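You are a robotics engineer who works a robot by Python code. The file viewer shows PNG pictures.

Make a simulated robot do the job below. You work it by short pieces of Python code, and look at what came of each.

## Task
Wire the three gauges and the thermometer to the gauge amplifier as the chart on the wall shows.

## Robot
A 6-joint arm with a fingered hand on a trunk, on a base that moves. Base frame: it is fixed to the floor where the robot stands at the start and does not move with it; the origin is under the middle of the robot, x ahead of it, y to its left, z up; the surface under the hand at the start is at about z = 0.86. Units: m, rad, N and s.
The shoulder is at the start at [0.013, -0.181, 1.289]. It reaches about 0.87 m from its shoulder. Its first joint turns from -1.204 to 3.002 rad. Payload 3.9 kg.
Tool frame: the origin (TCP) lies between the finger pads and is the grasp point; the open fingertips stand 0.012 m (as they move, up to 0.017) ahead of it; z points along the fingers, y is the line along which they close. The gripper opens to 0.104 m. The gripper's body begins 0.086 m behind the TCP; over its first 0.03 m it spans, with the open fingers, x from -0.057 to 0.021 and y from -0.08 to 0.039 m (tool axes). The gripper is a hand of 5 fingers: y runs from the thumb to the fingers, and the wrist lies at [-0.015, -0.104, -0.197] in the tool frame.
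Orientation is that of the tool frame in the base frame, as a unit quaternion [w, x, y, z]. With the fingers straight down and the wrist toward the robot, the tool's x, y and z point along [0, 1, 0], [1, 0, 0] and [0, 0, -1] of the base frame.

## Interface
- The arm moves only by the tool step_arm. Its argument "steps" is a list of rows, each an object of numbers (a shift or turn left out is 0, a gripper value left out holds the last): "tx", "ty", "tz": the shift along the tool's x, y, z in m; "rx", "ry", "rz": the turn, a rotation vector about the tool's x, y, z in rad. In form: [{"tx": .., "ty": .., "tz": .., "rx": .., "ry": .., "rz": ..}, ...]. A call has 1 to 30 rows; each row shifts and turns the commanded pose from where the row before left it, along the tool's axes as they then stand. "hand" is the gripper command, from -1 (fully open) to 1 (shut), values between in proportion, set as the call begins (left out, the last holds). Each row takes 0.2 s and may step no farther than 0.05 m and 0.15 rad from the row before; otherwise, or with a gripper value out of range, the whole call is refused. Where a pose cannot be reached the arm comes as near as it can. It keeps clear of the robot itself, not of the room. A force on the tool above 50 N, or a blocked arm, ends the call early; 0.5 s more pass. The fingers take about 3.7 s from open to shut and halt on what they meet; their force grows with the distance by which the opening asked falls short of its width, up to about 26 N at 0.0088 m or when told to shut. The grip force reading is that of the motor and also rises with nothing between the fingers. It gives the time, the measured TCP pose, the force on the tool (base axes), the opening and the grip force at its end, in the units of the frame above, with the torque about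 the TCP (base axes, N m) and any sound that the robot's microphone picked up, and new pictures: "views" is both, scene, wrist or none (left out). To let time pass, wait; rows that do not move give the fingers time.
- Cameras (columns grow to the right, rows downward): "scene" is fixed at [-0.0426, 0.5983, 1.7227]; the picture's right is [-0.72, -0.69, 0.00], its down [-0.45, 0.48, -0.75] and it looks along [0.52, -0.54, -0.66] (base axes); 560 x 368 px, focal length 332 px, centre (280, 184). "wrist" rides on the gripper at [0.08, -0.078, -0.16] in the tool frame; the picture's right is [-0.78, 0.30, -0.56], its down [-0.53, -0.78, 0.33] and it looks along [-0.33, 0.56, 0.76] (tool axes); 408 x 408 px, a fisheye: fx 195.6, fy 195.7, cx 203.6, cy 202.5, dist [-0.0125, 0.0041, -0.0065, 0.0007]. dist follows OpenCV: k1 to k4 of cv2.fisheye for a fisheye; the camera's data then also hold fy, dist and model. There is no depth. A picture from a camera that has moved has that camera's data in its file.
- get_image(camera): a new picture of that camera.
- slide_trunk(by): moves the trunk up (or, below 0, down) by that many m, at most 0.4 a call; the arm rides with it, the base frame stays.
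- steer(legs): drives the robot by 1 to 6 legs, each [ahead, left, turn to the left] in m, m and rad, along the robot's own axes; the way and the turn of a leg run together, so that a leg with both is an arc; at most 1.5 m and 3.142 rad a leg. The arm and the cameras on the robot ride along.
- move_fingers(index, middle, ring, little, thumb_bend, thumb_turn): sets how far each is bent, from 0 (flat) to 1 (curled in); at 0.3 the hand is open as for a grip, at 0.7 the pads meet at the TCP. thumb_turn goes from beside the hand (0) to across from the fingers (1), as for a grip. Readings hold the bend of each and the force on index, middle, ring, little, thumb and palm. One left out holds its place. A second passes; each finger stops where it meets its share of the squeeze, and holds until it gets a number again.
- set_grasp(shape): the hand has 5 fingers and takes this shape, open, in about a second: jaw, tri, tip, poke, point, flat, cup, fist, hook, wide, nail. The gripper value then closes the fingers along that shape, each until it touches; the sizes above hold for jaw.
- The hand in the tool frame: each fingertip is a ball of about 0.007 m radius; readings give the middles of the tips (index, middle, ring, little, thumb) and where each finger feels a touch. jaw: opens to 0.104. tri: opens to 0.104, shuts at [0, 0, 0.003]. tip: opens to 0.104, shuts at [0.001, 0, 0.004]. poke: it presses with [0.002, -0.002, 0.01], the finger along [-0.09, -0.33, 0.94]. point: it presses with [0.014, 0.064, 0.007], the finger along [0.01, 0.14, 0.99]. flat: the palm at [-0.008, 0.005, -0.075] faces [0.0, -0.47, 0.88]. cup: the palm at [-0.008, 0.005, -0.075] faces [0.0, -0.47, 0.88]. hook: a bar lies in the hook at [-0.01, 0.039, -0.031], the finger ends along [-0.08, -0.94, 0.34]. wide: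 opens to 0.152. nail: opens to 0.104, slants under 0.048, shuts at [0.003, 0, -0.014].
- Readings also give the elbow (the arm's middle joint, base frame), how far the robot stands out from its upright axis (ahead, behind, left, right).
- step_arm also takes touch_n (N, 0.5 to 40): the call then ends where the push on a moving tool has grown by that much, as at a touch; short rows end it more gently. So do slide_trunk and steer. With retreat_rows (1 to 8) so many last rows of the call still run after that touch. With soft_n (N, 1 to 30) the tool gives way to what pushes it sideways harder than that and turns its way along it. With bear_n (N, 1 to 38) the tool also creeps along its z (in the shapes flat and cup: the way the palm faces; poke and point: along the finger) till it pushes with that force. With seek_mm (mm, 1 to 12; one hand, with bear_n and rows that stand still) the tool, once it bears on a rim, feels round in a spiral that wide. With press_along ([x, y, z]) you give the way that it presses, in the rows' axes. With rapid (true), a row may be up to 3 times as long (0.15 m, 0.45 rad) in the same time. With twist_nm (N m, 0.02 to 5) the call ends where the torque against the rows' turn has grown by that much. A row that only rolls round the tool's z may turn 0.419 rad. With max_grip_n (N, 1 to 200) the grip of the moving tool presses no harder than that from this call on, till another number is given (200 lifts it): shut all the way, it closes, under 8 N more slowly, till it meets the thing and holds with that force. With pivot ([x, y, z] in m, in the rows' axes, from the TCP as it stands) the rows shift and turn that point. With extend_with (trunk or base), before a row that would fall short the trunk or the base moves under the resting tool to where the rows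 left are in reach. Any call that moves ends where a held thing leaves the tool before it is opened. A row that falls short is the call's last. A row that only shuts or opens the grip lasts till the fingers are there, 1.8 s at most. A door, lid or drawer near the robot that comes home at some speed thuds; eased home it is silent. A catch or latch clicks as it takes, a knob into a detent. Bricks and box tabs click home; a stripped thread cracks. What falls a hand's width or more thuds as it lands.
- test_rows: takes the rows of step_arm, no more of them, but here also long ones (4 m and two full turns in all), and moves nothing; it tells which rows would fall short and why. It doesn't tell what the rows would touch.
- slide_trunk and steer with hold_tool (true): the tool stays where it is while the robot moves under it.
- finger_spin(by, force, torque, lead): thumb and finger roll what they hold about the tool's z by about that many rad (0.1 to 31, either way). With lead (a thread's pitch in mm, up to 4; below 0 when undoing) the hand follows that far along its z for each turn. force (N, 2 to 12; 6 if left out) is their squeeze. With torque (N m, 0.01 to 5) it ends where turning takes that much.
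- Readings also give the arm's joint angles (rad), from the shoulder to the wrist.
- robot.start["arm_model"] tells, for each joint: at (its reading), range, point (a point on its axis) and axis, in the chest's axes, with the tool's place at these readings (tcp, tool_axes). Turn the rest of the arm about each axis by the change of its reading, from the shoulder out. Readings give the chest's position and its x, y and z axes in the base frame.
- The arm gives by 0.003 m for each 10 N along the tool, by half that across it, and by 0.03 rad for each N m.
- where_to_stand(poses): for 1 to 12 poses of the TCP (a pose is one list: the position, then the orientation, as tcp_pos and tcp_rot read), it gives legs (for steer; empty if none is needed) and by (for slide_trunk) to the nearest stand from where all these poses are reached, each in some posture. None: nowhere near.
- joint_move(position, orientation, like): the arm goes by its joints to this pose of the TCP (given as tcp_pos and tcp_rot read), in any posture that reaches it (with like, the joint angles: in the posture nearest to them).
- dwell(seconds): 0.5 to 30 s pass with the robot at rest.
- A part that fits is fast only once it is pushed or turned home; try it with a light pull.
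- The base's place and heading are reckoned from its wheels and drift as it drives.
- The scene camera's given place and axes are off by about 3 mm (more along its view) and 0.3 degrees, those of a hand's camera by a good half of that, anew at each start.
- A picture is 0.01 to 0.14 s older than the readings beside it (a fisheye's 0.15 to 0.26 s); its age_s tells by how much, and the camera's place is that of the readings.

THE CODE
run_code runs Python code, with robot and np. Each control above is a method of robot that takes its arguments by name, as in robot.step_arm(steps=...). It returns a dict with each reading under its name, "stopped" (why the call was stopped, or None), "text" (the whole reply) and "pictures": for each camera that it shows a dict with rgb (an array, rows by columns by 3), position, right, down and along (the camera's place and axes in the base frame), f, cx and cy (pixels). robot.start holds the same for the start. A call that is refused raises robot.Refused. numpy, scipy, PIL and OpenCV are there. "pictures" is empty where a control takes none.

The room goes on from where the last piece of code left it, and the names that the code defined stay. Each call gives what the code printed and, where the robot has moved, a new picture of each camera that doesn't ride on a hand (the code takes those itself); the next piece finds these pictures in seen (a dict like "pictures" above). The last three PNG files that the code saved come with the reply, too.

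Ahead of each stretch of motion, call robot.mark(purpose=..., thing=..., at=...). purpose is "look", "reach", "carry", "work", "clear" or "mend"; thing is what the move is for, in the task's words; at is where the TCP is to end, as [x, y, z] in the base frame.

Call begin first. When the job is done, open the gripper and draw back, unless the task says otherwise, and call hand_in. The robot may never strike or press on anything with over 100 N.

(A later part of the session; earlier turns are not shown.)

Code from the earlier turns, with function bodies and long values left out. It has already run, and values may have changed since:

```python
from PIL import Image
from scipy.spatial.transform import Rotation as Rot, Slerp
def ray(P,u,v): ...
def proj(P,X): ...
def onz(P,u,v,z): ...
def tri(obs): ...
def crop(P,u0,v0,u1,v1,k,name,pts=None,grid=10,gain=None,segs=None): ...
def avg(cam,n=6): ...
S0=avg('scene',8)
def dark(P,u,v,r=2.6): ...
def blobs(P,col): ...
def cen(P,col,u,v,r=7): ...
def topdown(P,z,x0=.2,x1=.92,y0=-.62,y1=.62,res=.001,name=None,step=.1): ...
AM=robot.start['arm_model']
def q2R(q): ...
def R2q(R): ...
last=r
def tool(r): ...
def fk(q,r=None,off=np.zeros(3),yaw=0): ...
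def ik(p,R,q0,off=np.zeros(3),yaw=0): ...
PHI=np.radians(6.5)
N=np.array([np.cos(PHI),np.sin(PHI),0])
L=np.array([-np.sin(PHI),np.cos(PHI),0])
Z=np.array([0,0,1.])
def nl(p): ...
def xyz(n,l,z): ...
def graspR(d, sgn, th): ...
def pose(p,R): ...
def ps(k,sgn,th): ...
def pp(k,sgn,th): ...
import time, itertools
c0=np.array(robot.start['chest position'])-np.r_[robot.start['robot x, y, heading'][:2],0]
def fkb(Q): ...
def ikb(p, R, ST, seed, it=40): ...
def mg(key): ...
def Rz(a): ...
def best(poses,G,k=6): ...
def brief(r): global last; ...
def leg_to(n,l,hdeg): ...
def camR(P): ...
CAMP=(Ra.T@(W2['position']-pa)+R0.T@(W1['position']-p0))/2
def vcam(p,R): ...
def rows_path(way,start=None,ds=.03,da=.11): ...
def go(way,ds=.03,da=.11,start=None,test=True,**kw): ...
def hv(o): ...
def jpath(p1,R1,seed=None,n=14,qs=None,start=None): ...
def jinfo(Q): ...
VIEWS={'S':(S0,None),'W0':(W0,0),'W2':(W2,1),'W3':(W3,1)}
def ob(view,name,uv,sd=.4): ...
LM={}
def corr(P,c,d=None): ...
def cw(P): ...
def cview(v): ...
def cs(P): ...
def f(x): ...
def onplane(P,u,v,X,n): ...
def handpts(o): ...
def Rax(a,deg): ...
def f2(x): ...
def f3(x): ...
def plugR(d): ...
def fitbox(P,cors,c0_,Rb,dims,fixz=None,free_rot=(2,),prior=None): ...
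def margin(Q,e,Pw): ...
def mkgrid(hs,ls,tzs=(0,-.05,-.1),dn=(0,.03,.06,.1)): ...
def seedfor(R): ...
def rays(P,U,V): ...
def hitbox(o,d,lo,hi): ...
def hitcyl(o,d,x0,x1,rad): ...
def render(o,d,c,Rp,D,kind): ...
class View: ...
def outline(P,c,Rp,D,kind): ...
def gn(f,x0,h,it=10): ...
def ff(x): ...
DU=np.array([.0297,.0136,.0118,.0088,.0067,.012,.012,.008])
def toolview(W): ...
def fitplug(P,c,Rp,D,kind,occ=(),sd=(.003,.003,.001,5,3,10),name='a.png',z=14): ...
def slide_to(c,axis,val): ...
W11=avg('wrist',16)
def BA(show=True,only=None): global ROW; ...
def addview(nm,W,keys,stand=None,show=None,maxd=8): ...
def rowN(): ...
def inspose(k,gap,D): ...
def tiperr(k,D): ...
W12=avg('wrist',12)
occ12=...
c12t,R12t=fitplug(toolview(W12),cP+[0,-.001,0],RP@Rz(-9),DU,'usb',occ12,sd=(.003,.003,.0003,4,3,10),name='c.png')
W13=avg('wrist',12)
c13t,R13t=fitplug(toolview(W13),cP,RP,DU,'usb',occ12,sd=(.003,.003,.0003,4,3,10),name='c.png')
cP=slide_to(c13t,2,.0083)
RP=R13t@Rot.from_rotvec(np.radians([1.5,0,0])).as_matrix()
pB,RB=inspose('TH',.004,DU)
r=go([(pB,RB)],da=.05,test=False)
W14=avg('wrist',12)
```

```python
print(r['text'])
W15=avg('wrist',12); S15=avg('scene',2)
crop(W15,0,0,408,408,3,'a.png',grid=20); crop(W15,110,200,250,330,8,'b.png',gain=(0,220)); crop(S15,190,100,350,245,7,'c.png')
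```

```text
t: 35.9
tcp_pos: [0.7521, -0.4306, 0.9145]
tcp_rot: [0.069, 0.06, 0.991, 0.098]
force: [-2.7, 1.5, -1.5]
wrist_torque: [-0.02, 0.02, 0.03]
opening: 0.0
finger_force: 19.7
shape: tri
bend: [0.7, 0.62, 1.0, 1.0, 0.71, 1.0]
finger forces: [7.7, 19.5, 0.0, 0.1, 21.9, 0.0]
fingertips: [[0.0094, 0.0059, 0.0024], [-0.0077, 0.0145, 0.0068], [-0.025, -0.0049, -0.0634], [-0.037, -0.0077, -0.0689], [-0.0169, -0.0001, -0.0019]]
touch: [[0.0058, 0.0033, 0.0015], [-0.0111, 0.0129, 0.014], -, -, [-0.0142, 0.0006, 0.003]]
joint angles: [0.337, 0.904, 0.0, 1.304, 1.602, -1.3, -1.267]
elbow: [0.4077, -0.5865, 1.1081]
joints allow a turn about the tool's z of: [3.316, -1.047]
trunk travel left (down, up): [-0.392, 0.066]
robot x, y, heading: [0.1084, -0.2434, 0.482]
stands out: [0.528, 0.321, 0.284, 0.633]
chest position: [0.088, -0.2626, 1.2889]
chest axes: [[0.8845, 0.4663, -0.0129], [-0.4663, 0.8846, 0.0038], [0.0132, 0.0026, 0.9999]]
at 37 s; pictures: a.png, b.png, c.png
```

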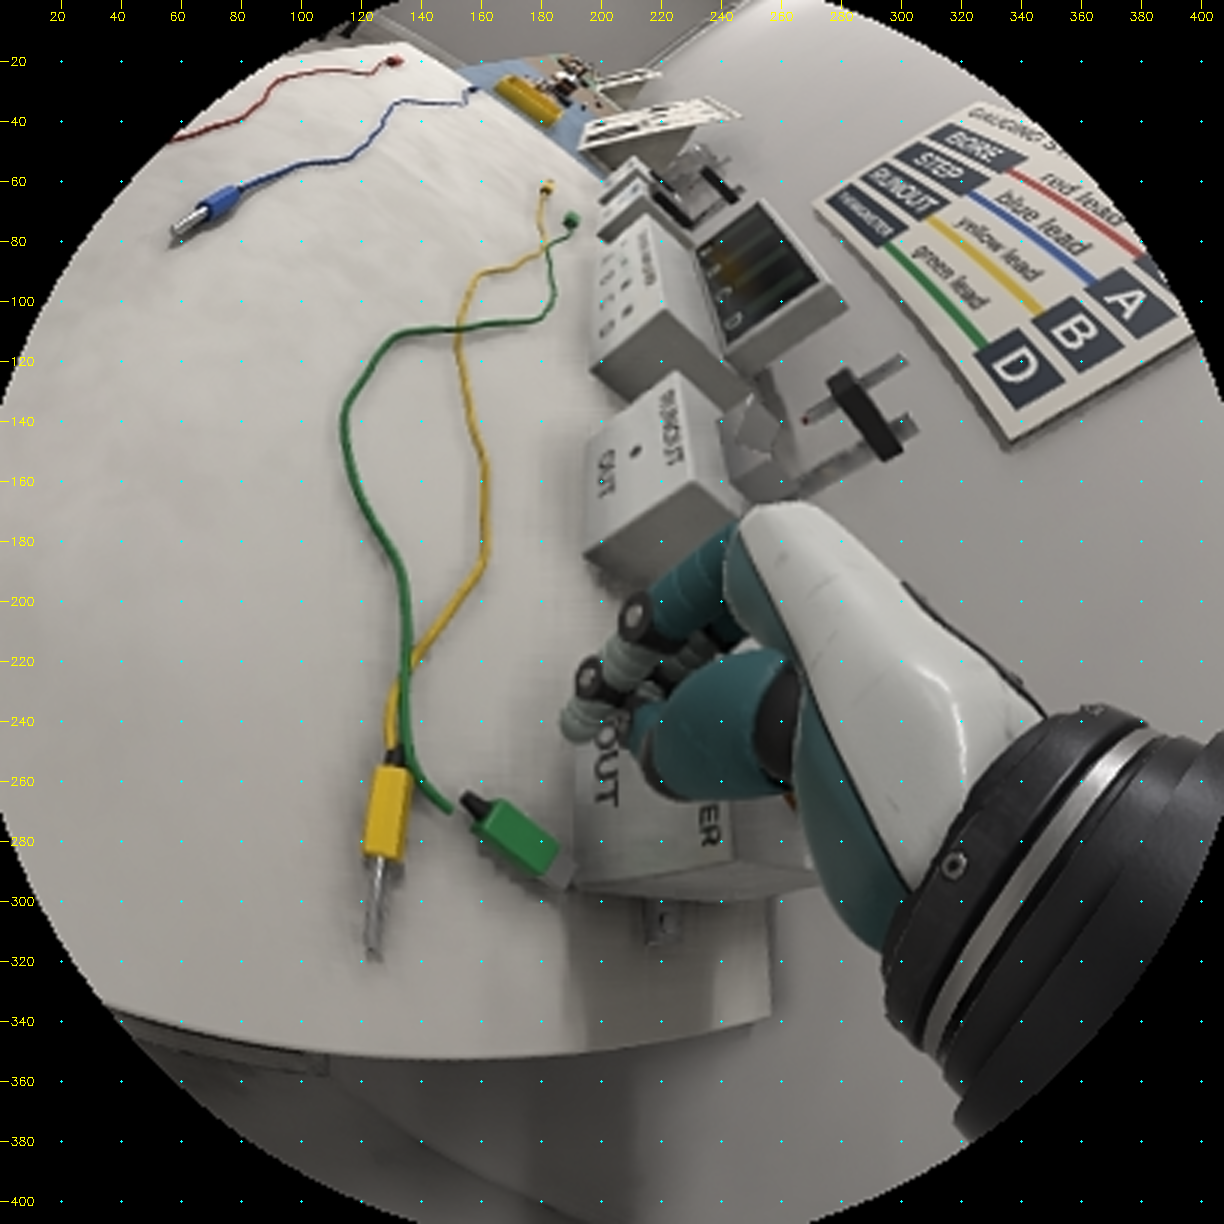

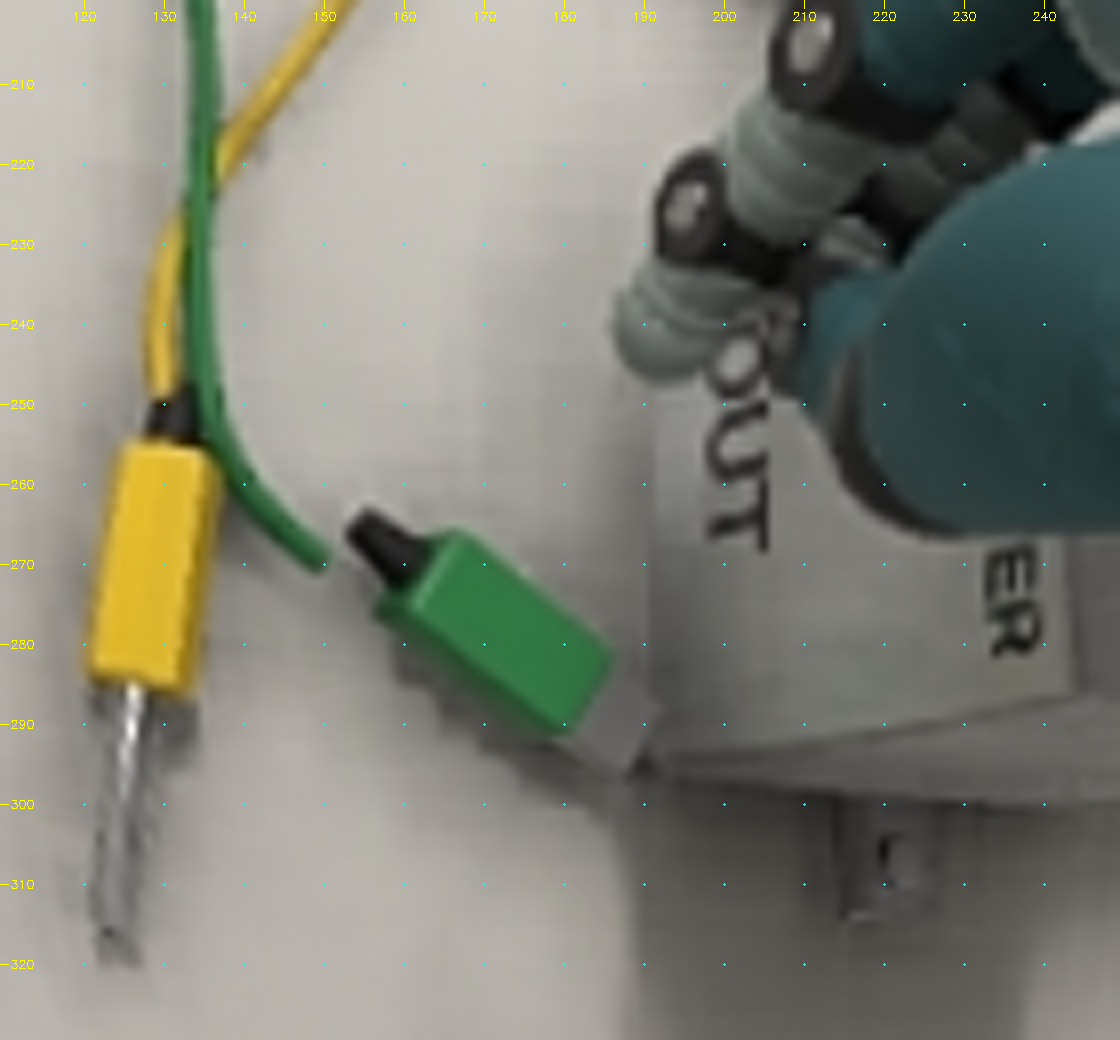

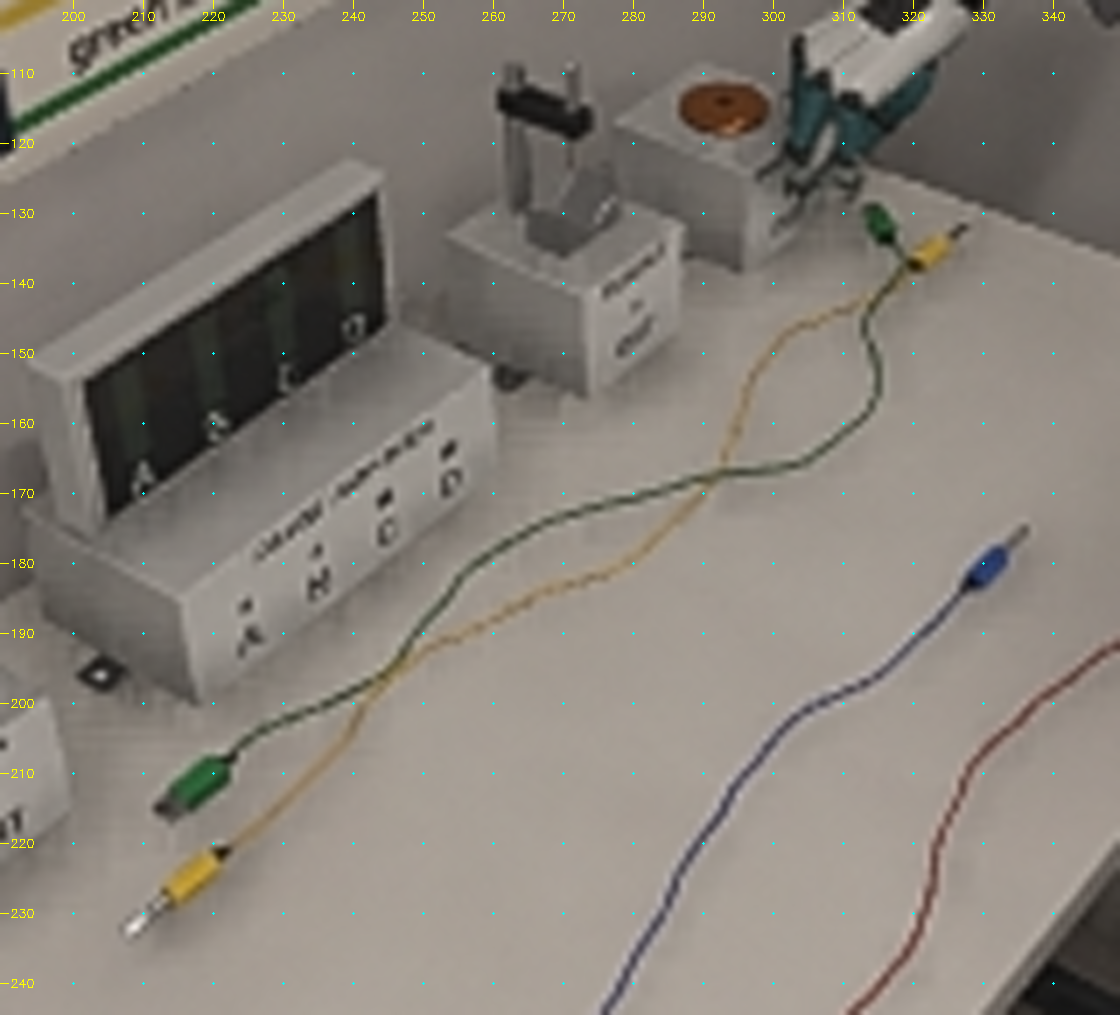

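```python
o=addview('W15',W15,['RUN','D','C']); ob('W15','runBR',(193.5,184.7),.7); ob('W15','ampBR',(195.8,122.6),.7); ob('W15','thTR',(244.3,286),.7)
BA(only=['TH','RUN','thBR','thTR']); ZT=.863
W15c=cw(W15)
a=onz(W15c,155,265.5,ZT+.006); b=onz(W15c,188,292,ZT+.006); d=(b-a)/np.linalg.norm(b-a)
cG,RG_=fitplug(W15c,onz(W15c,171,278.5,ZT+.006),plugR(d),DU,'usb',sd=(.003,.003,.0001,1,1,10),name='a.png'); print(nl(cG),np.degrees(np.arctan2(RG_[:,0]@L,RG_[:,0]@N)))
DJ=np.array([.03,.012,.012,.0088,.0067,.03,.006,0])
cY=onz(W15c,128.3,270.5,ZT+.006); RY=plugR(-L)
vs=[View(W15c,cY,RY,DJ,'jack',occ=[[(132,240),(137,240),(140,256),(150,268),(146,270),(136,258)]]),View(cw(W12),cY,RY,DJ,'jack'),View(cw(W11),cY,RY,DJ,'jack')]
def ff(x): return np.concatenate([v.res(cY+camR(v.P)[:,:2]@x[7+3*i:9+3*i],Rz(x[9+3*i])@RY,np.r_[x[:7],0]) for i,v in enumerate(vs)])
x,sd,e=gn(ff,np.r_[DJ[:7],np.zeros(9)],[.0004]*7+[.0003,.0003,1]*3,it=14); print(x[:7]*1000,sd[:7]*1000,x[7:],e,nl(cY))
ims=[crop(v.P,v.u0-10,v.v0,v.u0+50,v.v0+85,9,None,grid=0,gain=(0,230),segs=outline(v.P,cY+camR(v.P)[:,:2]@x[7+3*i:9+3*i],Rz(x[9+3*i])@RY,np.r_[x[:7],0],'jack')) for i,v in enumerate(vs)]
Image.fromarray(np.concatenate(ims,1)).save('b.png'); xJ=x
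def stand():
    x,y,h=last['robot x, y, heading']; a=nl(np.array([x,y,0])); return np.array([a[0],a[1],h-PHI,last['chest position'][2]-c0[2]])
for sgn,th in [(1,0),(1,8),(-1,35)]:
    for p,R in [(cG+.005*Z,graspR(RG_[:,0]*[1,1,0],sgn,th)),(LM['TH']-.018*N,graspR(N,sgn,th)),(LM['TH']-.05*N,graspR(N,sgn,th))]:
        q=ikb(p,R,stand(),seedfor(R)); print(sgn,th,q[0].round(2),q[1].round(3),margin(*q))
```

```text
W15 RUN [211.38 150.05] vs [211.56 149.59] r 3.8
W15 D [208.65 103.23] vs [208.86 102.57] r 4.3
W15 C [208.12  94.36] vs [208.22  93.73] r 3.9
W0 {'thBL': (-0.7, 1.8)}
W7 {'RUN': (-0.0, -0.5), 'D': (-0.0, 1.0)}
W10 {'runBL': (-1.3, 1.5)}
mount [ 0.0015  0.0008 -0.0014 -0.0025  0.0027 -0.0037] [0.0005 0.0005 0.0008 0.0017 0.0015 0.0017] row 0.67 [0.7301 0.9059] table z 0.863
TH [ 0.7361 -0.5146  0.9058] [0.7 0.6 0.6]
RUN [ 0.7338 -0.345   0.906 ] [0.5 0.6 0.6]
thBR [ 0.7379 -0.5637  0.8629] [1.  0.8 1. ]
thTR [ 0.7381 -0.5637  0.9403] [1.3 0.7 1. ]
dx mm [-0.1 -0.8 -0. ] roll,pitch,yaw [ 2.9 -1.4 -1.3] sd [0.1 0.1 0.1 0.8 0.5 0.4] rms 0.34
[ 0.7023 -0.5499  0.869 ] -26.438131284566378
[29.3565  8.9679  8.6687  9.0136  6.5125 27.3515  1.9416] [0.0487 0.0742 0.1869 0.075  0.0919 0.2853 0.1115] [-0.0002  0.0001 -0.3213  0.0002  0.0009 -1.1709 -0.0017  0.0003 -0.9896] 0.5925266495269729 [ 0.6518 -0.5524  0.869 ]
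1 0 [[ 0.85  0.32  0.    0.6  -0.34 -1.81  2.1 ]] [0.] [0.1767]
1 0 [[ 0.7   0.28  0.    0.98 -0.43 -1.79  1.68]] [0.] [0.2114]
1 0 [[ 0.58  0.28  0.    1.19 -0.41 -1.88  1.66]] [0.] [0.1183]
1 8 [[ 0.71  0.31  0.    0.83 -0.37 -1.82  2.17]] [0.] [0.1815]
1 8 [[ 0.59  0.28  0.    1.15 -0.43 -1.75  1.75]] [0.] [0.2536]
1 8 [[ 0.48  0.29  0.    1.33 -0.42 -1.83  1.75]] [0.] [0.1749]
-1 35 [[-0.09  0.88  0.    1.66  0.9  -0.68 -0.89]] [0.] [0.5755]
-1 35 [[ 0.14  0.93  0.    1.52  1.46 -0.97 -1.6 ]] [0.] [0.8173]
-1 35 [[-0.05  1.06  0.    1.66  1.54 -0.82 -1.53]] [0.] [0.7169]
at 37 s; pictures: a.png, b.png
```

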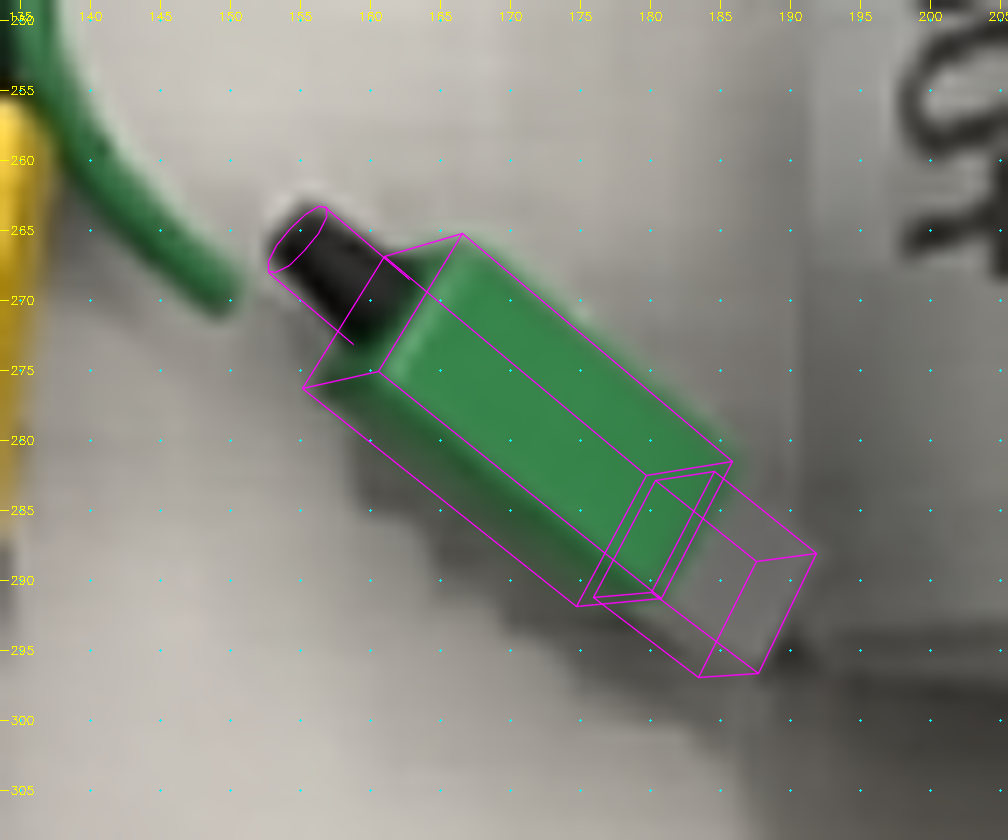

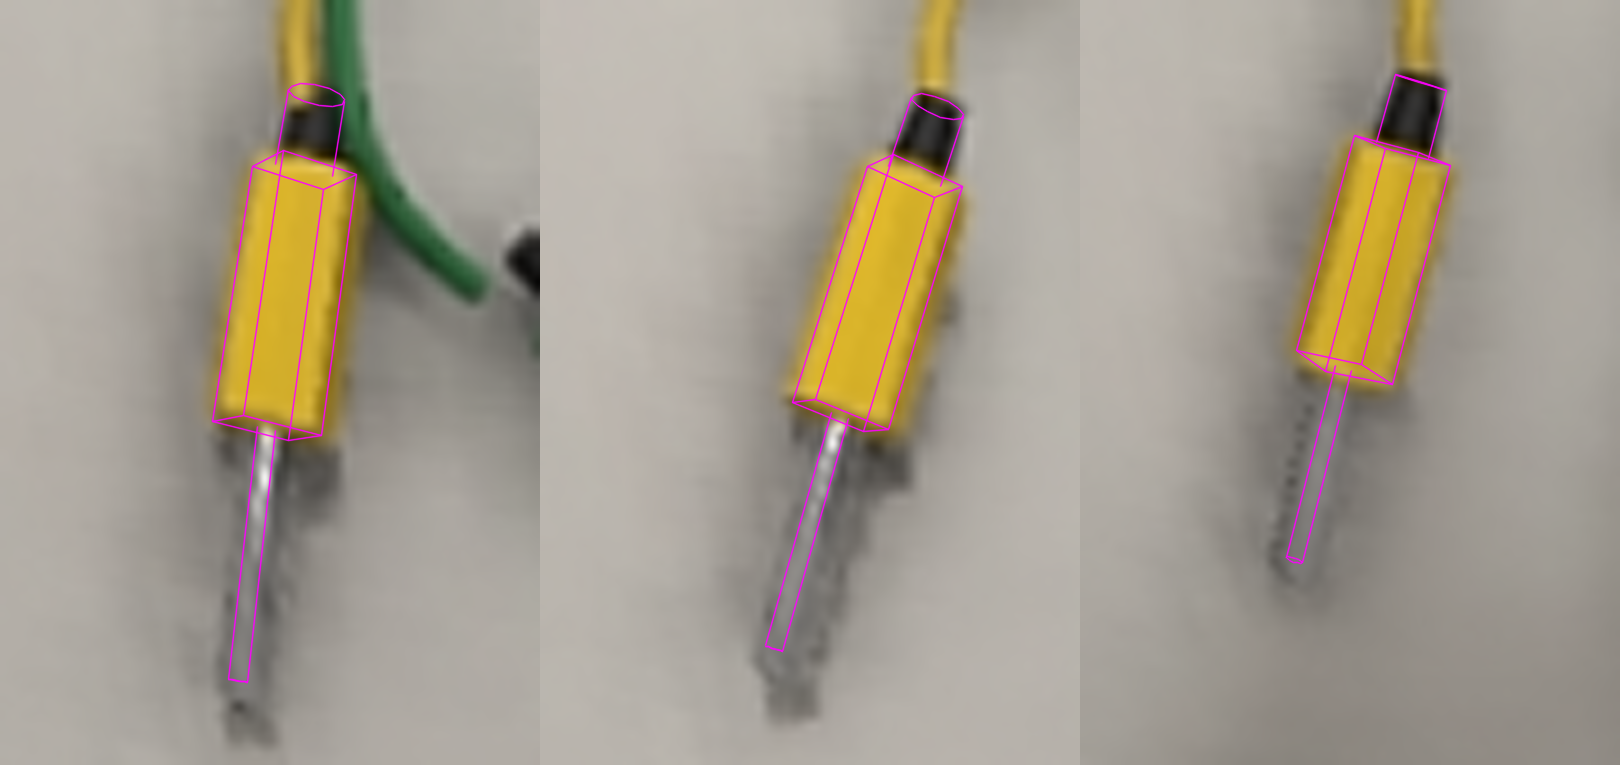

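```python
print('probe top',[ (nl(X),e) for X,e in [tri([(cview('W7'),351,85),(cview('W10'),307,83.5),(cview('W11'),347.5,176),(cview('W15'),301,119)])]])
dG=RG_[:,0]*[1,1,0]; dG/=np.linalg.norm(dG)
def grasp_pose(c,d,sgn,th,h=.0055,back=.0025):
    R=graspR(d,sgn,th); low=min((R@np.array(t))[2] for t in [(.009,.018,.0035),(-.0085,.018,.0035),(0,-.018,.0028)])
    p=c-d*back-R@np.array([0,0,.0035]); p[2]=ZT+h-low; return p,R
pG,RG=grasp_pose(cG,dG,1,5); print(nl(pG))
pc,Rc=tool(last)
def yawof(R): return np.degrees(np.arctan2(R[:,1]@L,R[:,1]@N))
def swing(p0_,R0_,p1,R1,mids,n):
    y0,y1=yawof(R0_),yawof(R1); sl=Slerp([0,1],Rot.from_matrix([Rz(-y0)@R0_,Rz(-y1)@R1])); Pn=[p0_]+list(mids)+[p1]; way=[]
    for s in np.linspace(0,1,n+1)[1:]:
        Q=list(Pn)
        while len(Q)>1: Q=[a*(1-s)+b*s for a,b in zip(Q[:-1],Q[1:])]
        way.append((Q[0],Rz(y0+(y1-y0)*s)@sl(s).as_matrix()))
    return way
def simway(way,every=1):
    q=np.array([last['joint angles']]); st=stand()
    for i,w in enumerate(way):
        q,e,Pw=ikb(w[0],w[1],st,q,it=25)
        if i%every==0 or i==len(way)-1: print(i,nl(w[0]).round(3),q[0].round(2),e.round(3),'sv',jinfo(q).round(3),'elb',nl(Pw[0,2]).round(2),'wr',nl(Pw[0,4]).round(2),'cam',nl(w[0]+w[1]@CAMP).round(2))
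way=swing(pc,Rc,pG+xyz(-.006,0,.03),RG,[xyz(.64,-.49,.93),xyz(.66,-.53,.94)],26); simway(way,2)
t=go(way,ds=.05,da=.15,test='only')
```

```text
probe top [(array([ 0.7796, -0.3447,  1.0543]), [array([-1.87, -0.67]), array([0.54, 0.96]), array([0.3 , 0.41]), array([ 0.21, -0.97])])]
[ 0.6997 -0.5486  0.8727]
Traceback (most recent call last):
  File "code46", line 22, in <module>
    way=swing(pc,Rc,pG+xyz(-.006,0,.03),RG,[xyz(.64,-.49,.93),xyz(.66,-.53,.94)],26); simway(way,2)
                                                                                      ~~~~~~^^^^^^^
  File "code46", line 20, in simway
    q,e,Pw=ikb(w[0],w[1],st,q,it=25)
           ~~~^^^^^^^^^^^^^^^^^^^^^^
  File "code9", line 27, in ikb
    Q[:,IDX]=np.clip(Q[:,IDX]+dq,RG[IDX,0]+[0,0,.3,0,0,0],RG[IDX,1])
                                 ~~^^^^^^^
IndexError: index 3 is out of bounds for axis 0 with size 3
at 37 s; pictures: none, as the robot has not moved
```

```python
RGr=RG.copy(); RG=np.array(AM['range'])
way=swing(pc,Rc,pG+xyz(-.006,0,.03),RGr,[xyz(.64,-.49,.93),xyz(.66,-.53,.94)],26); simway(way,2)
t=go(way,ds=.05,da=.15,test='only')
```

```text
0 [ 0.692 -0.511  0.916] [ 0.23  0.95  0.    1.41  1.6  -1.15 -1.12] [0.] sv [-0.072] elb [ 0.32 -0.64  1.11] wr [ 0.64 -0.64  1.09] cam [ 0.56 -0.57  1.05]
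2 [ 0.681 -0.507  0.92 ] [ 0.01  1.04  0.    1.65  1.44 -0.86 -0.68] [0.] sv [-0.07] elb [ 0.29 -0.67  1.12] wr [ 0.6  -0.62  1.1 ] cam [ 0.54 -0.54  1.05]
4 [ 0.673 -0.506  0.923] [-0.13  1.05  0.    1.81  1.07 -0.74 -0.16] [0.] sv [-0.063] elb [ 0.27 -0.68  1.12] wr [ 0.57 -0.59  1.1 ] cam [ 0.54 -0.5   1.06]
6 [ 0.667 -0.506  0.925] [-0.16  0.99  0.    1.89  0.69 -0.82  0.29] [0.] sv [-0.062] elb [ 0.25 -0.67  1.1 ] wr [ 0.55 -0.56  1.11] cam [ 0.54 -0.46  1.06]
8 [ 0.663 -0.508  0.927] [-0.12  0.87  0.    1.93  0.43 -1.    0.56] [0.] sv [-0.069] elb [ 0.25 -0.65  1.07] wr [ 0.54 -0.54  1.11] cam [ 0.55 -0.44  1.07]
10 [ 0.662 -0.511  0.928] [-0.04  0.72  0.    1.93  0.23 -1.21  0.72] [0.] sv [-0.079] elb [ 0.25 -0.62  1.04] wr [ 0.53 -0.51  1.11] cam [ 0.57 -0.42  1.07]
12 [ 0.662 -0.515  0.928] [ 0.05  0.59  0.    1.88  0.04 -1.39  0.86] [0.] sv [-0.091] elb [ 0.26 -0.57  1.02] wr [ 0.54 -0.48  1.11] cam [ 0.6  -0.4   1.08]
14 [ 0.663 -0.52   0.928] [ 0.15  0.49  0.    1.81 -0.12 -1.53  0.99] [0.] sv [-0.103] elb [ 0.28 -0.54  1.  ] wr [ 0.56 -0.46  1.12] cam [ 0.64 -0.4   1.08]
16 [ 0.666 -0.525  0.926] [ 0.24  0.42  0.    1.7  -0.25 -1.65  1.15] [0.] sv [-0.113] elb [ 0.3  -0.51  1.  ] wr [ 0.58 -0.45  1.12] cam [ 0.67 -0.41  1.08]
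18 [ 0.671 -0.531  0.923] [ 0.34  0.37  0.    1.57 -0.33 -1.74  1.32] [0.] sv [-0.12] elb [ 0.32 -0.48  1.01] wr [ 0.6  -0.44  1.11] cam [ 0.7  -0.42  1.08]
20 [ 0.676 -0.536  0.919] [ 0.43  0.35  0.    1.42 -0.38 -1.83  1.52] [0.] sv [-0.12] elb [ 0.34 -0.47  1.02] wr [ 0.63 -0.43  1.11] cam [ 0.73 -0.44  1.08]
22 [ 0.683 -0.541  0.914] [ 0.54  0.33  0.    1.24 -0.39 -1.89  1.74] [0.] sv [-0.11] elb [ 0.36 -0.45  1.03] wr [ 0.66 -0.43  1.11] cam [ 0.76 -0.47  1.07]
24 [ 0.69  -0.546  0.907] [ 0.65  0.33  0.    1.04 -0.37 -1.93  1.97] [0.] sv [-0.093] elb [ 0.39 -0.44  1.06] wr [ 0.7  -0.44  1.1 ] cam [ 0.78 -0.49  1.07]
25 [ 0.694 -0.549  0.903] [ 0.71  0.33  0.    0.92 -0.35 -1.94  2.1 ] [0.] sv [-0.081] elb [ 0.4  -0.43  1.07] wr [ 0.71 -0.44  1.1 ] cam [ 0.79 -0.51  1.07]
26 rows; every row is in reach
fingertips at the last pose, as now bent (base frame): [[0.761, -0.461, 0.905], [0.741, -0.475, 0.895], [0.726, -0.453, 0.964], [0.715, -0.448, 0.969], [0.742, -0.473, 0.905]]
at 37 s; pictures: scene
```

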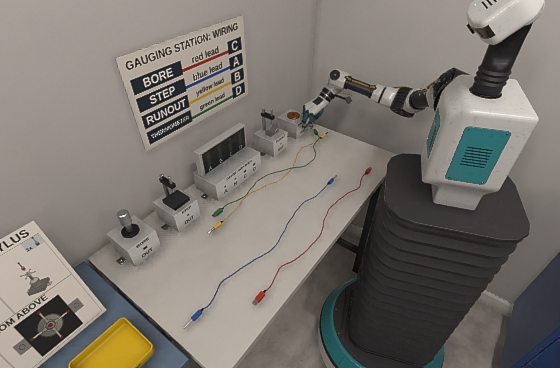

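```python
robot.mark(purpose='mend',thing='green lead, dropped plug',at=pG.tolist())
r=go(way,ds=.05,da=.15,test=False,hand=hv(.024),max_grip_n=12)
time.sleep(.4); W16=avg('wrist',14); r16=r; print(r['fingertips'])
crop(W16,0,0,408,408,3,'a.png',grid=20,pts=proj(cw(W16),[LM[k] for k in ['TH','thBR','thTR','thBL']]))
cG2,RG2=fitplug(cw(W16),cG,plugR(dG),DU,'usb',sd=(.003,.003,.0001,1,1,10),name='b.png'); print(nl(cG2),np.degrees(np.arctan2(RG2[:,0]@L,RG2[:,0]@N)))
crop(avg('scene',1),240,50,380,170,8,'c.png')
```

```text
t 42.2 stop None nl [ 0.6946 -0.5497  0.9017] F(nlz) [ 0.2 -0.1  0.6] T [-0.   -0.01  0.01] open 0.0235 ff 0.1 [0.0, 0.0, 0.0, 0.0, 0.0, 0.1] idx [0.0089, 0.0187, 0.0039] th [0.0002, -0.02, 0.0036] q [0.7, 0.323, 0.0, 0.955, -0.36, -1.963, 2.093]
    joints allow a turn about the tool's z of : [0.698, -4.014]
[[0.0089, 0.0187, 0.0039], [-0.0092, 0.0191, 0.0038], [-0.0248, -0.0063, -0.0561], [-0.0355, -0.0077, -0.0626], [0.0002, -0.02, 0.0036]]
dx mm [-3.3 -6.8 -0. ] roll,pitch,yaw [ -0.9  -0.5 -13.4] sd [0.1 0.2 0.1 0.9 0.8 0.7] rms 0.31
[ 0.6963 -0.5545  0.869 ] -39.791599798078266
at 42 s; pictures: scene, a.png, b.png, c.png
```

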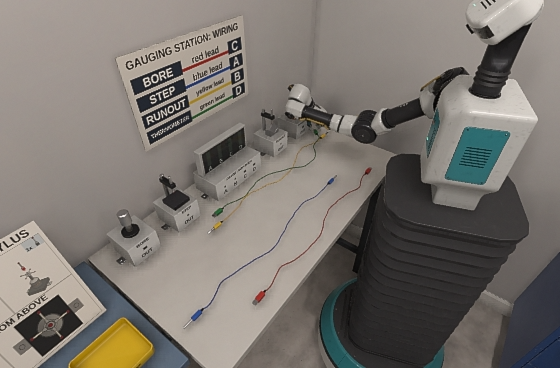

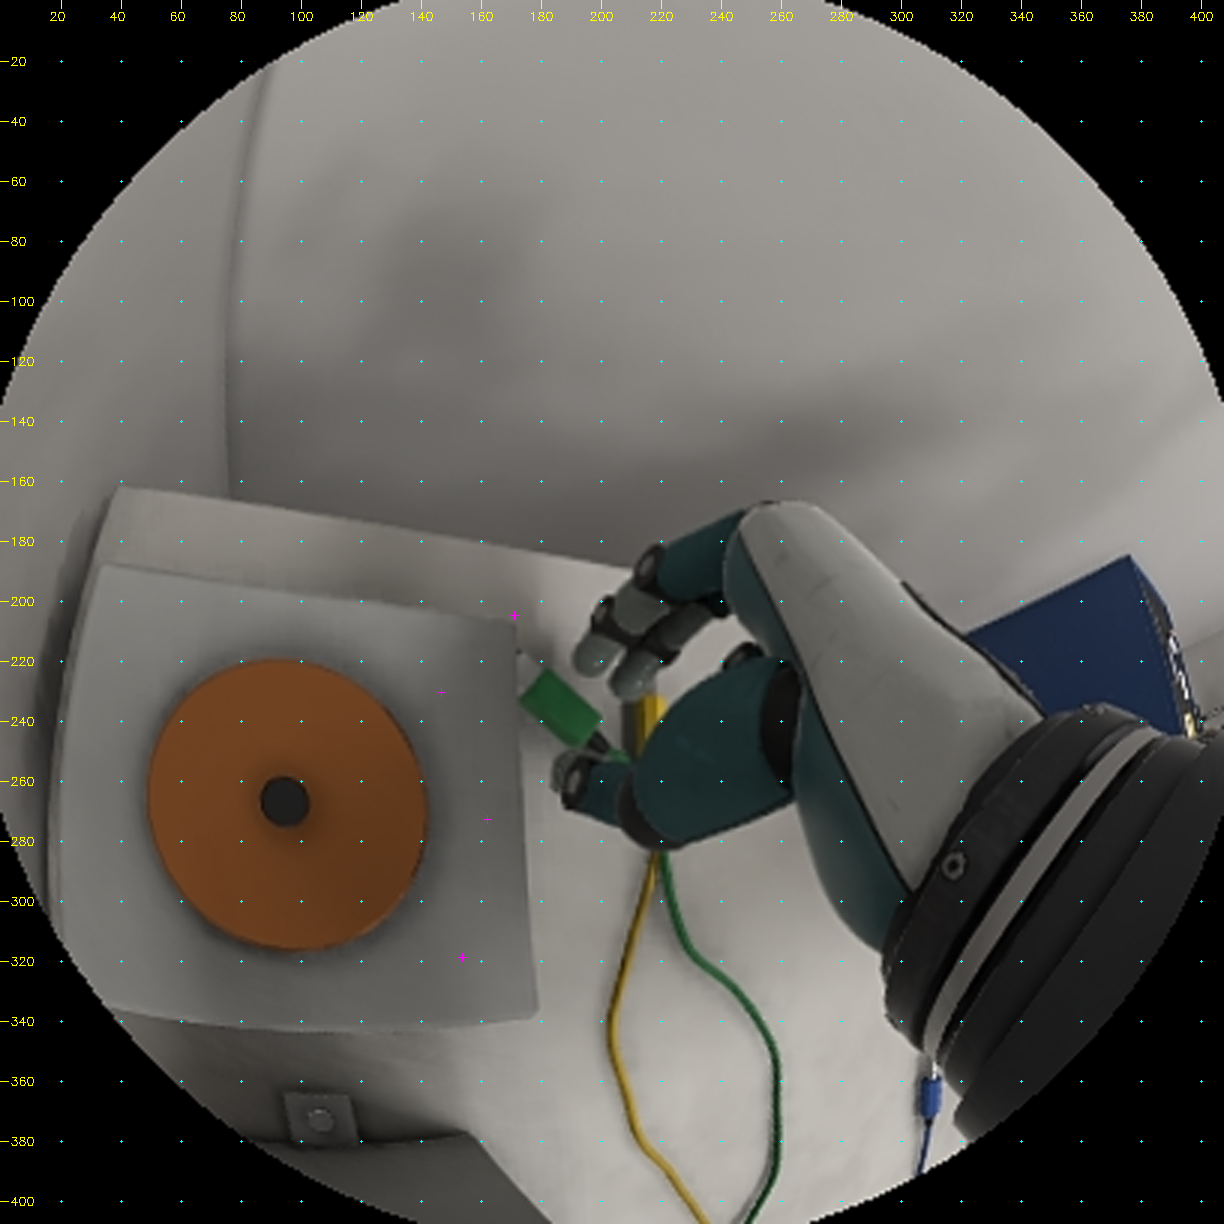

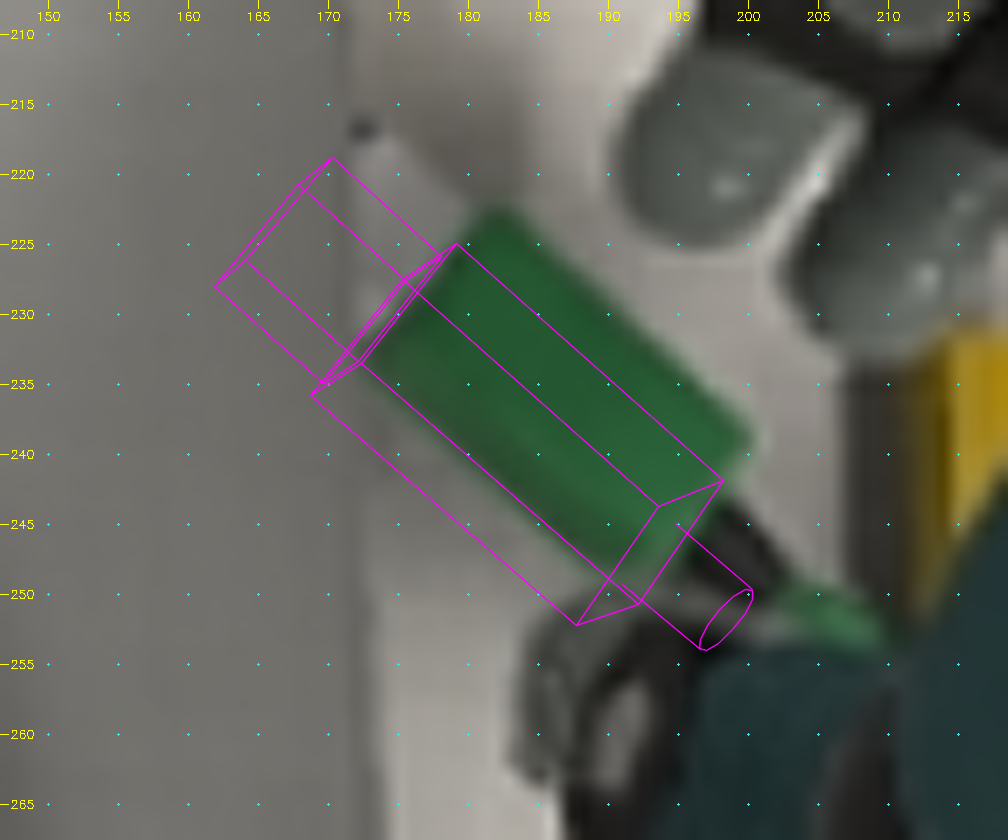

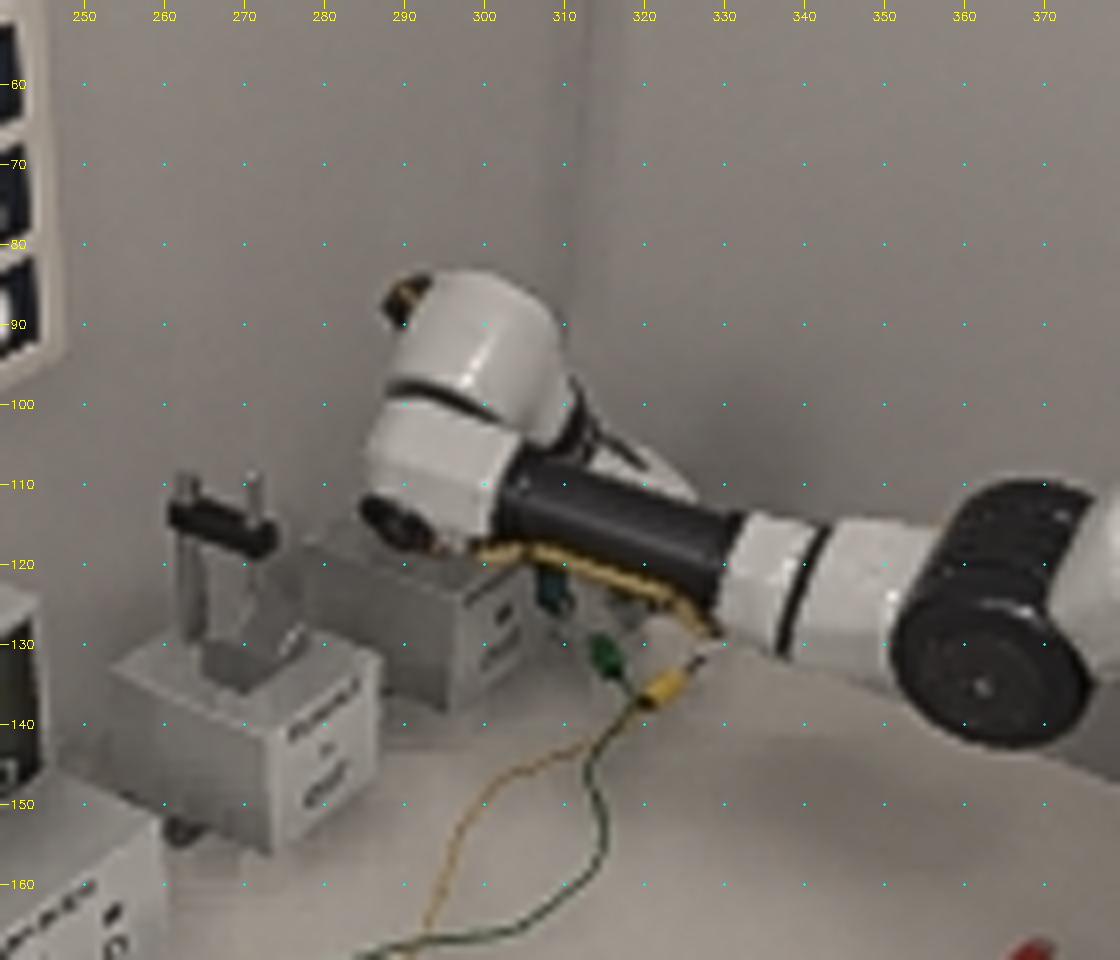

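```python
VIEWS['W16']=(W16,2); ob('W16','thTR',(171.5,206),1.0)
W16c=cw(W16)
def ang(d): return float(np.degrees(np.arctan2(d@L,d@N)))
cG2,RG2=fitplug(W16c,onz(W16c,186.5,236,ZT+.006),plugR(Rz(-40)@N),DU,'usb',occ=[[(150,200),(172.5,200),(174,270),(150,270)],[(182,270),(183,252),(190,249.5),(198,251.5),(212,254),(212,270)]],sd=(.003,.003,.0001,1,1,10),name='b.png'); print(nl(cG2),ang(RG2[:,0]))
def wristgeo(q):
    q=np.array([q],float); x,Rm,P,A=fkb(q); C=np.array(last['chest axes']).T; c=np.array(last['chest position'])
    return C@P[0,4]+c,C@A[0,4],C@x[0]+c
wp,wa,xx=wristgeo(last['joint angles']); wp=wp+tool(last)[0]-xx
for d in [-.12,-.1,-.08,-.06,0,.04]: print(d,nl(wp+wa*d),proj(cs(S0),wp+wa*d))
for yw in [-26,-33,-40]:
  for th in [3,8]:
    p,R=grasp_pose(cG2,Rz(yw)@N,1,th); q,e,_=ikb(p,R,stand(),np.array([last['joint angles']])); wp,wa,xx=wristgeo(q[0])
    print(yw,th,q.round(2),e.round(3),nl(wp-wa*.07),nl(wp-wa*.11))
```

```text
dx mm [ 0.6  0.3 -0. ] roll,pitch,yaw [ 0.5  0.  -0.3] sd [0.1 0.1 0.1 0.9 0.8 0.5] rms 0.25
[ 0.6927 -0.5582  0.869 ] -40.346198230490714
-0.12 [ 0.7007 -0.3421  1.0274] [286.6291 121.098 ]
-0.1 [ 0.7027 -0.3584  1.0388] [288.6911 116.7553]
-0.08 [ 0.7047 -0.3747  1.0502] [290.7438 112.4323]
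-0.06 [ 0.7067 -0.391   1.0617] [292.7872 108.1289]
0 [ 0.7126 -0.4399  1.0959] [298.862   95.3352]
0.04 [ 0.7166 -0.4726  1.1187] [302.8664  86.9018]
-26 3 [[ 0.72  0.33  0.    0.82 -0.32 -1.86  2.1 ]] [0.] [ 0.7075 -0.3945  1.0301] [ 0.7022 -0.3614  1.0083]
-26 8 [[ 0.64  0.33  0.    0.93 -0.35 -1.86  2.15]] [0.] [ 0.6918 -0.3885  1.0258] [ 0.6864 -0.3562  1.0027]
-33 3 [[ 0.79  0.33  0.    0.7  -0.3  -1.87  2.21]] [0.] [ 0.7201 -0.3964  1.0323] [ 0.7146 -0.3625  1.0118]
-33 8 [[ 0.71  0.32  0.    0.83 -0.34 -1.88  2.26]] [0.] [ 0.7052 -0.3887  1.0276] [ 0.6996 -0.3558  1.0056]
-40 3 [[ 0.87  0.33  0.    0.56 -0.28 -1.87  2.33]] [0.] [ 0.7323 -0.3996  1.0351] [ 0.7268 -0.3649  1.0161]
-40 8 [[ 0.78  0.32  0.    0.7  -0.31 -1.89  2.37]] [0.] [ 0.7185 -0.3904  1.0299] [ 0.7127 -0.3566  1.0093]
at 42 s; pictures: b.png
```

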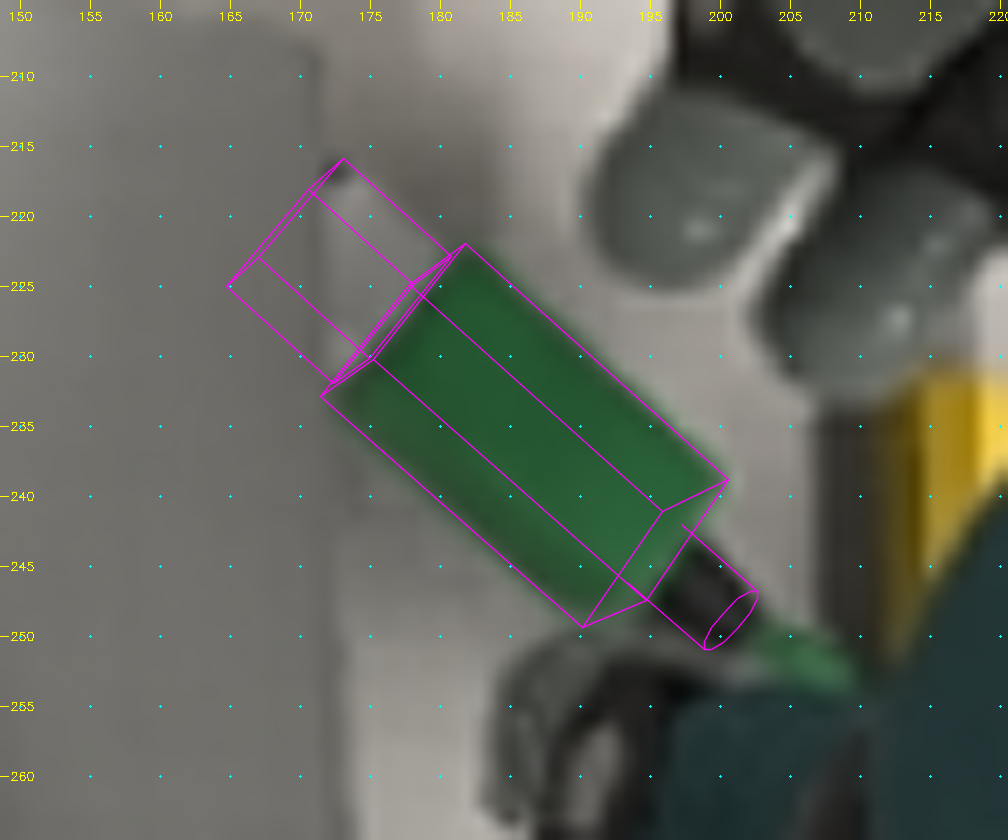

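```python
pG,RGr=grasp_pose(cG2,Rz(-34)@N,1,4); print(nl(pG))
robot.mark(purpose='mend',thing='green lead, dropped plug',at=pG.tolist())
r=go([(pG+.014*Z,RGr,.005),(pG-.003*Z,RGr,.003)],touch_n=2.5)
time.sleep(.4); W17=avg('wrist',12); r17=r
p17,R17=tool(r); print([nl(p17+R17@r['fingertips'][i]) for i in (0,1,4)])
c17,R17t=fitplug(toolview(W17),R17.T@(cG2-p17),R17.T@RG2,DU,'usb',occ=[[(182,270),(183,252),(190,249.5),(198,251.5),(211,254),(213,238),(230,222),(230,270)]],sd=(.003,.003,.0001,1,1,10),name='b.png'); print(c17,R17t[:,0])
```

```text
[ 0.6905 -0.5567  0.8726]
10 rows; every row is in reach
fingertips at the last pose, as now bent (base frame): [[0.749, -0.497, 0.867], [0.734, -0.488, 0.866], [0.728, -0.456, 0.924], [0.718, -0.45, 0.929], [0.759, -0.458, 0.867]]
t 45.0 stop stopped in row 10: the force on the tool changed by as much as was asked; the commanded pose now lies on the row's line, as far along as the tool got nl [ 0.6908 -0.5569  0.8718] F(nlz) [-1.   0.4  0.5] T [ 0.04  0.04 -0.01] open 0.0237 ff 0.0 [0.0, 0.6, 0.0, 0.0, 0.1, 0.1] idx [0.0089, 0.0187, 0.0039] th [0.0002, -0.02, 0.0036] q [0.759, 0.325, 0.0, 0.759, -0.305, -1.909, 2.239]
    touch : [None, [-0.0127, 0.0167, 0.0117], None, None, None]
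    joints allow a turn about the tool's z of : [0.349, -4.014]
    stopped in row 10 : the force on the tool changed by as much as was asked; the commanded pose now lies on the row's line, as far along as the tool got
[array([ 0.6879, -0.5775,  0.8685]), array([ 0.6727, -0.5678,  0.8674]), array([ 0.7023, -0.5405,  0.8682])]
dx mm [-1.  -1.6 -0. ] roll,pitch,yaw [  9.6 -20.5  14.4] sd [0.1 0.1 0.1 0.9 0.5 0.4] rms 0.52
[0.001  0.0015 0.0029] [ 0.9465 -0.1061 -0.3047]
at 45 s; pictures: scene, b.png
```

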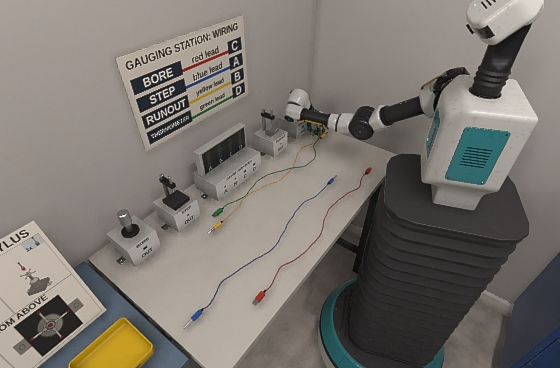

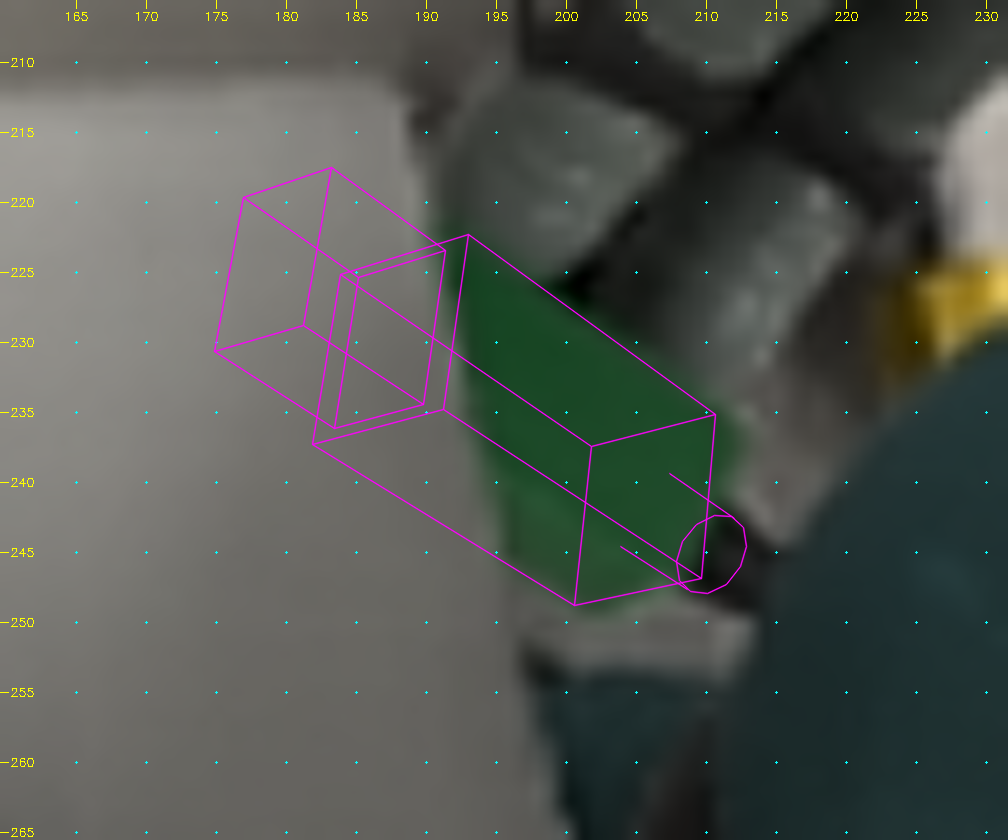

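```python
ZT=.8605
occ17=[[(160,205),(189,211),(193,232),(197,250),(199,253),(212,254),(213,244),(218,234),(230,222),(230,275),(160,275)]]
c17,R17t=fitplug(toolview(W17),np.array([.001,.001,.0053]),R17.T@RG2,DU,'usb',occ=occ17,sd=(.003,.003,.0001,.3,.3,10),name='a.png'); print(c17,R17t[:,0])
```

```text
dx mm [ 0.4 -1.8  0. ] roll,pitch,yaw [ 0.  -0.   1.8] sd [0.2 0.2 0.1 0.3 0.3 0.8] rms 0.21
[0.0011 0.0028 0.0053] [0.9945 0.0808 0.0663]
at 45 s; pictures: a.png
```

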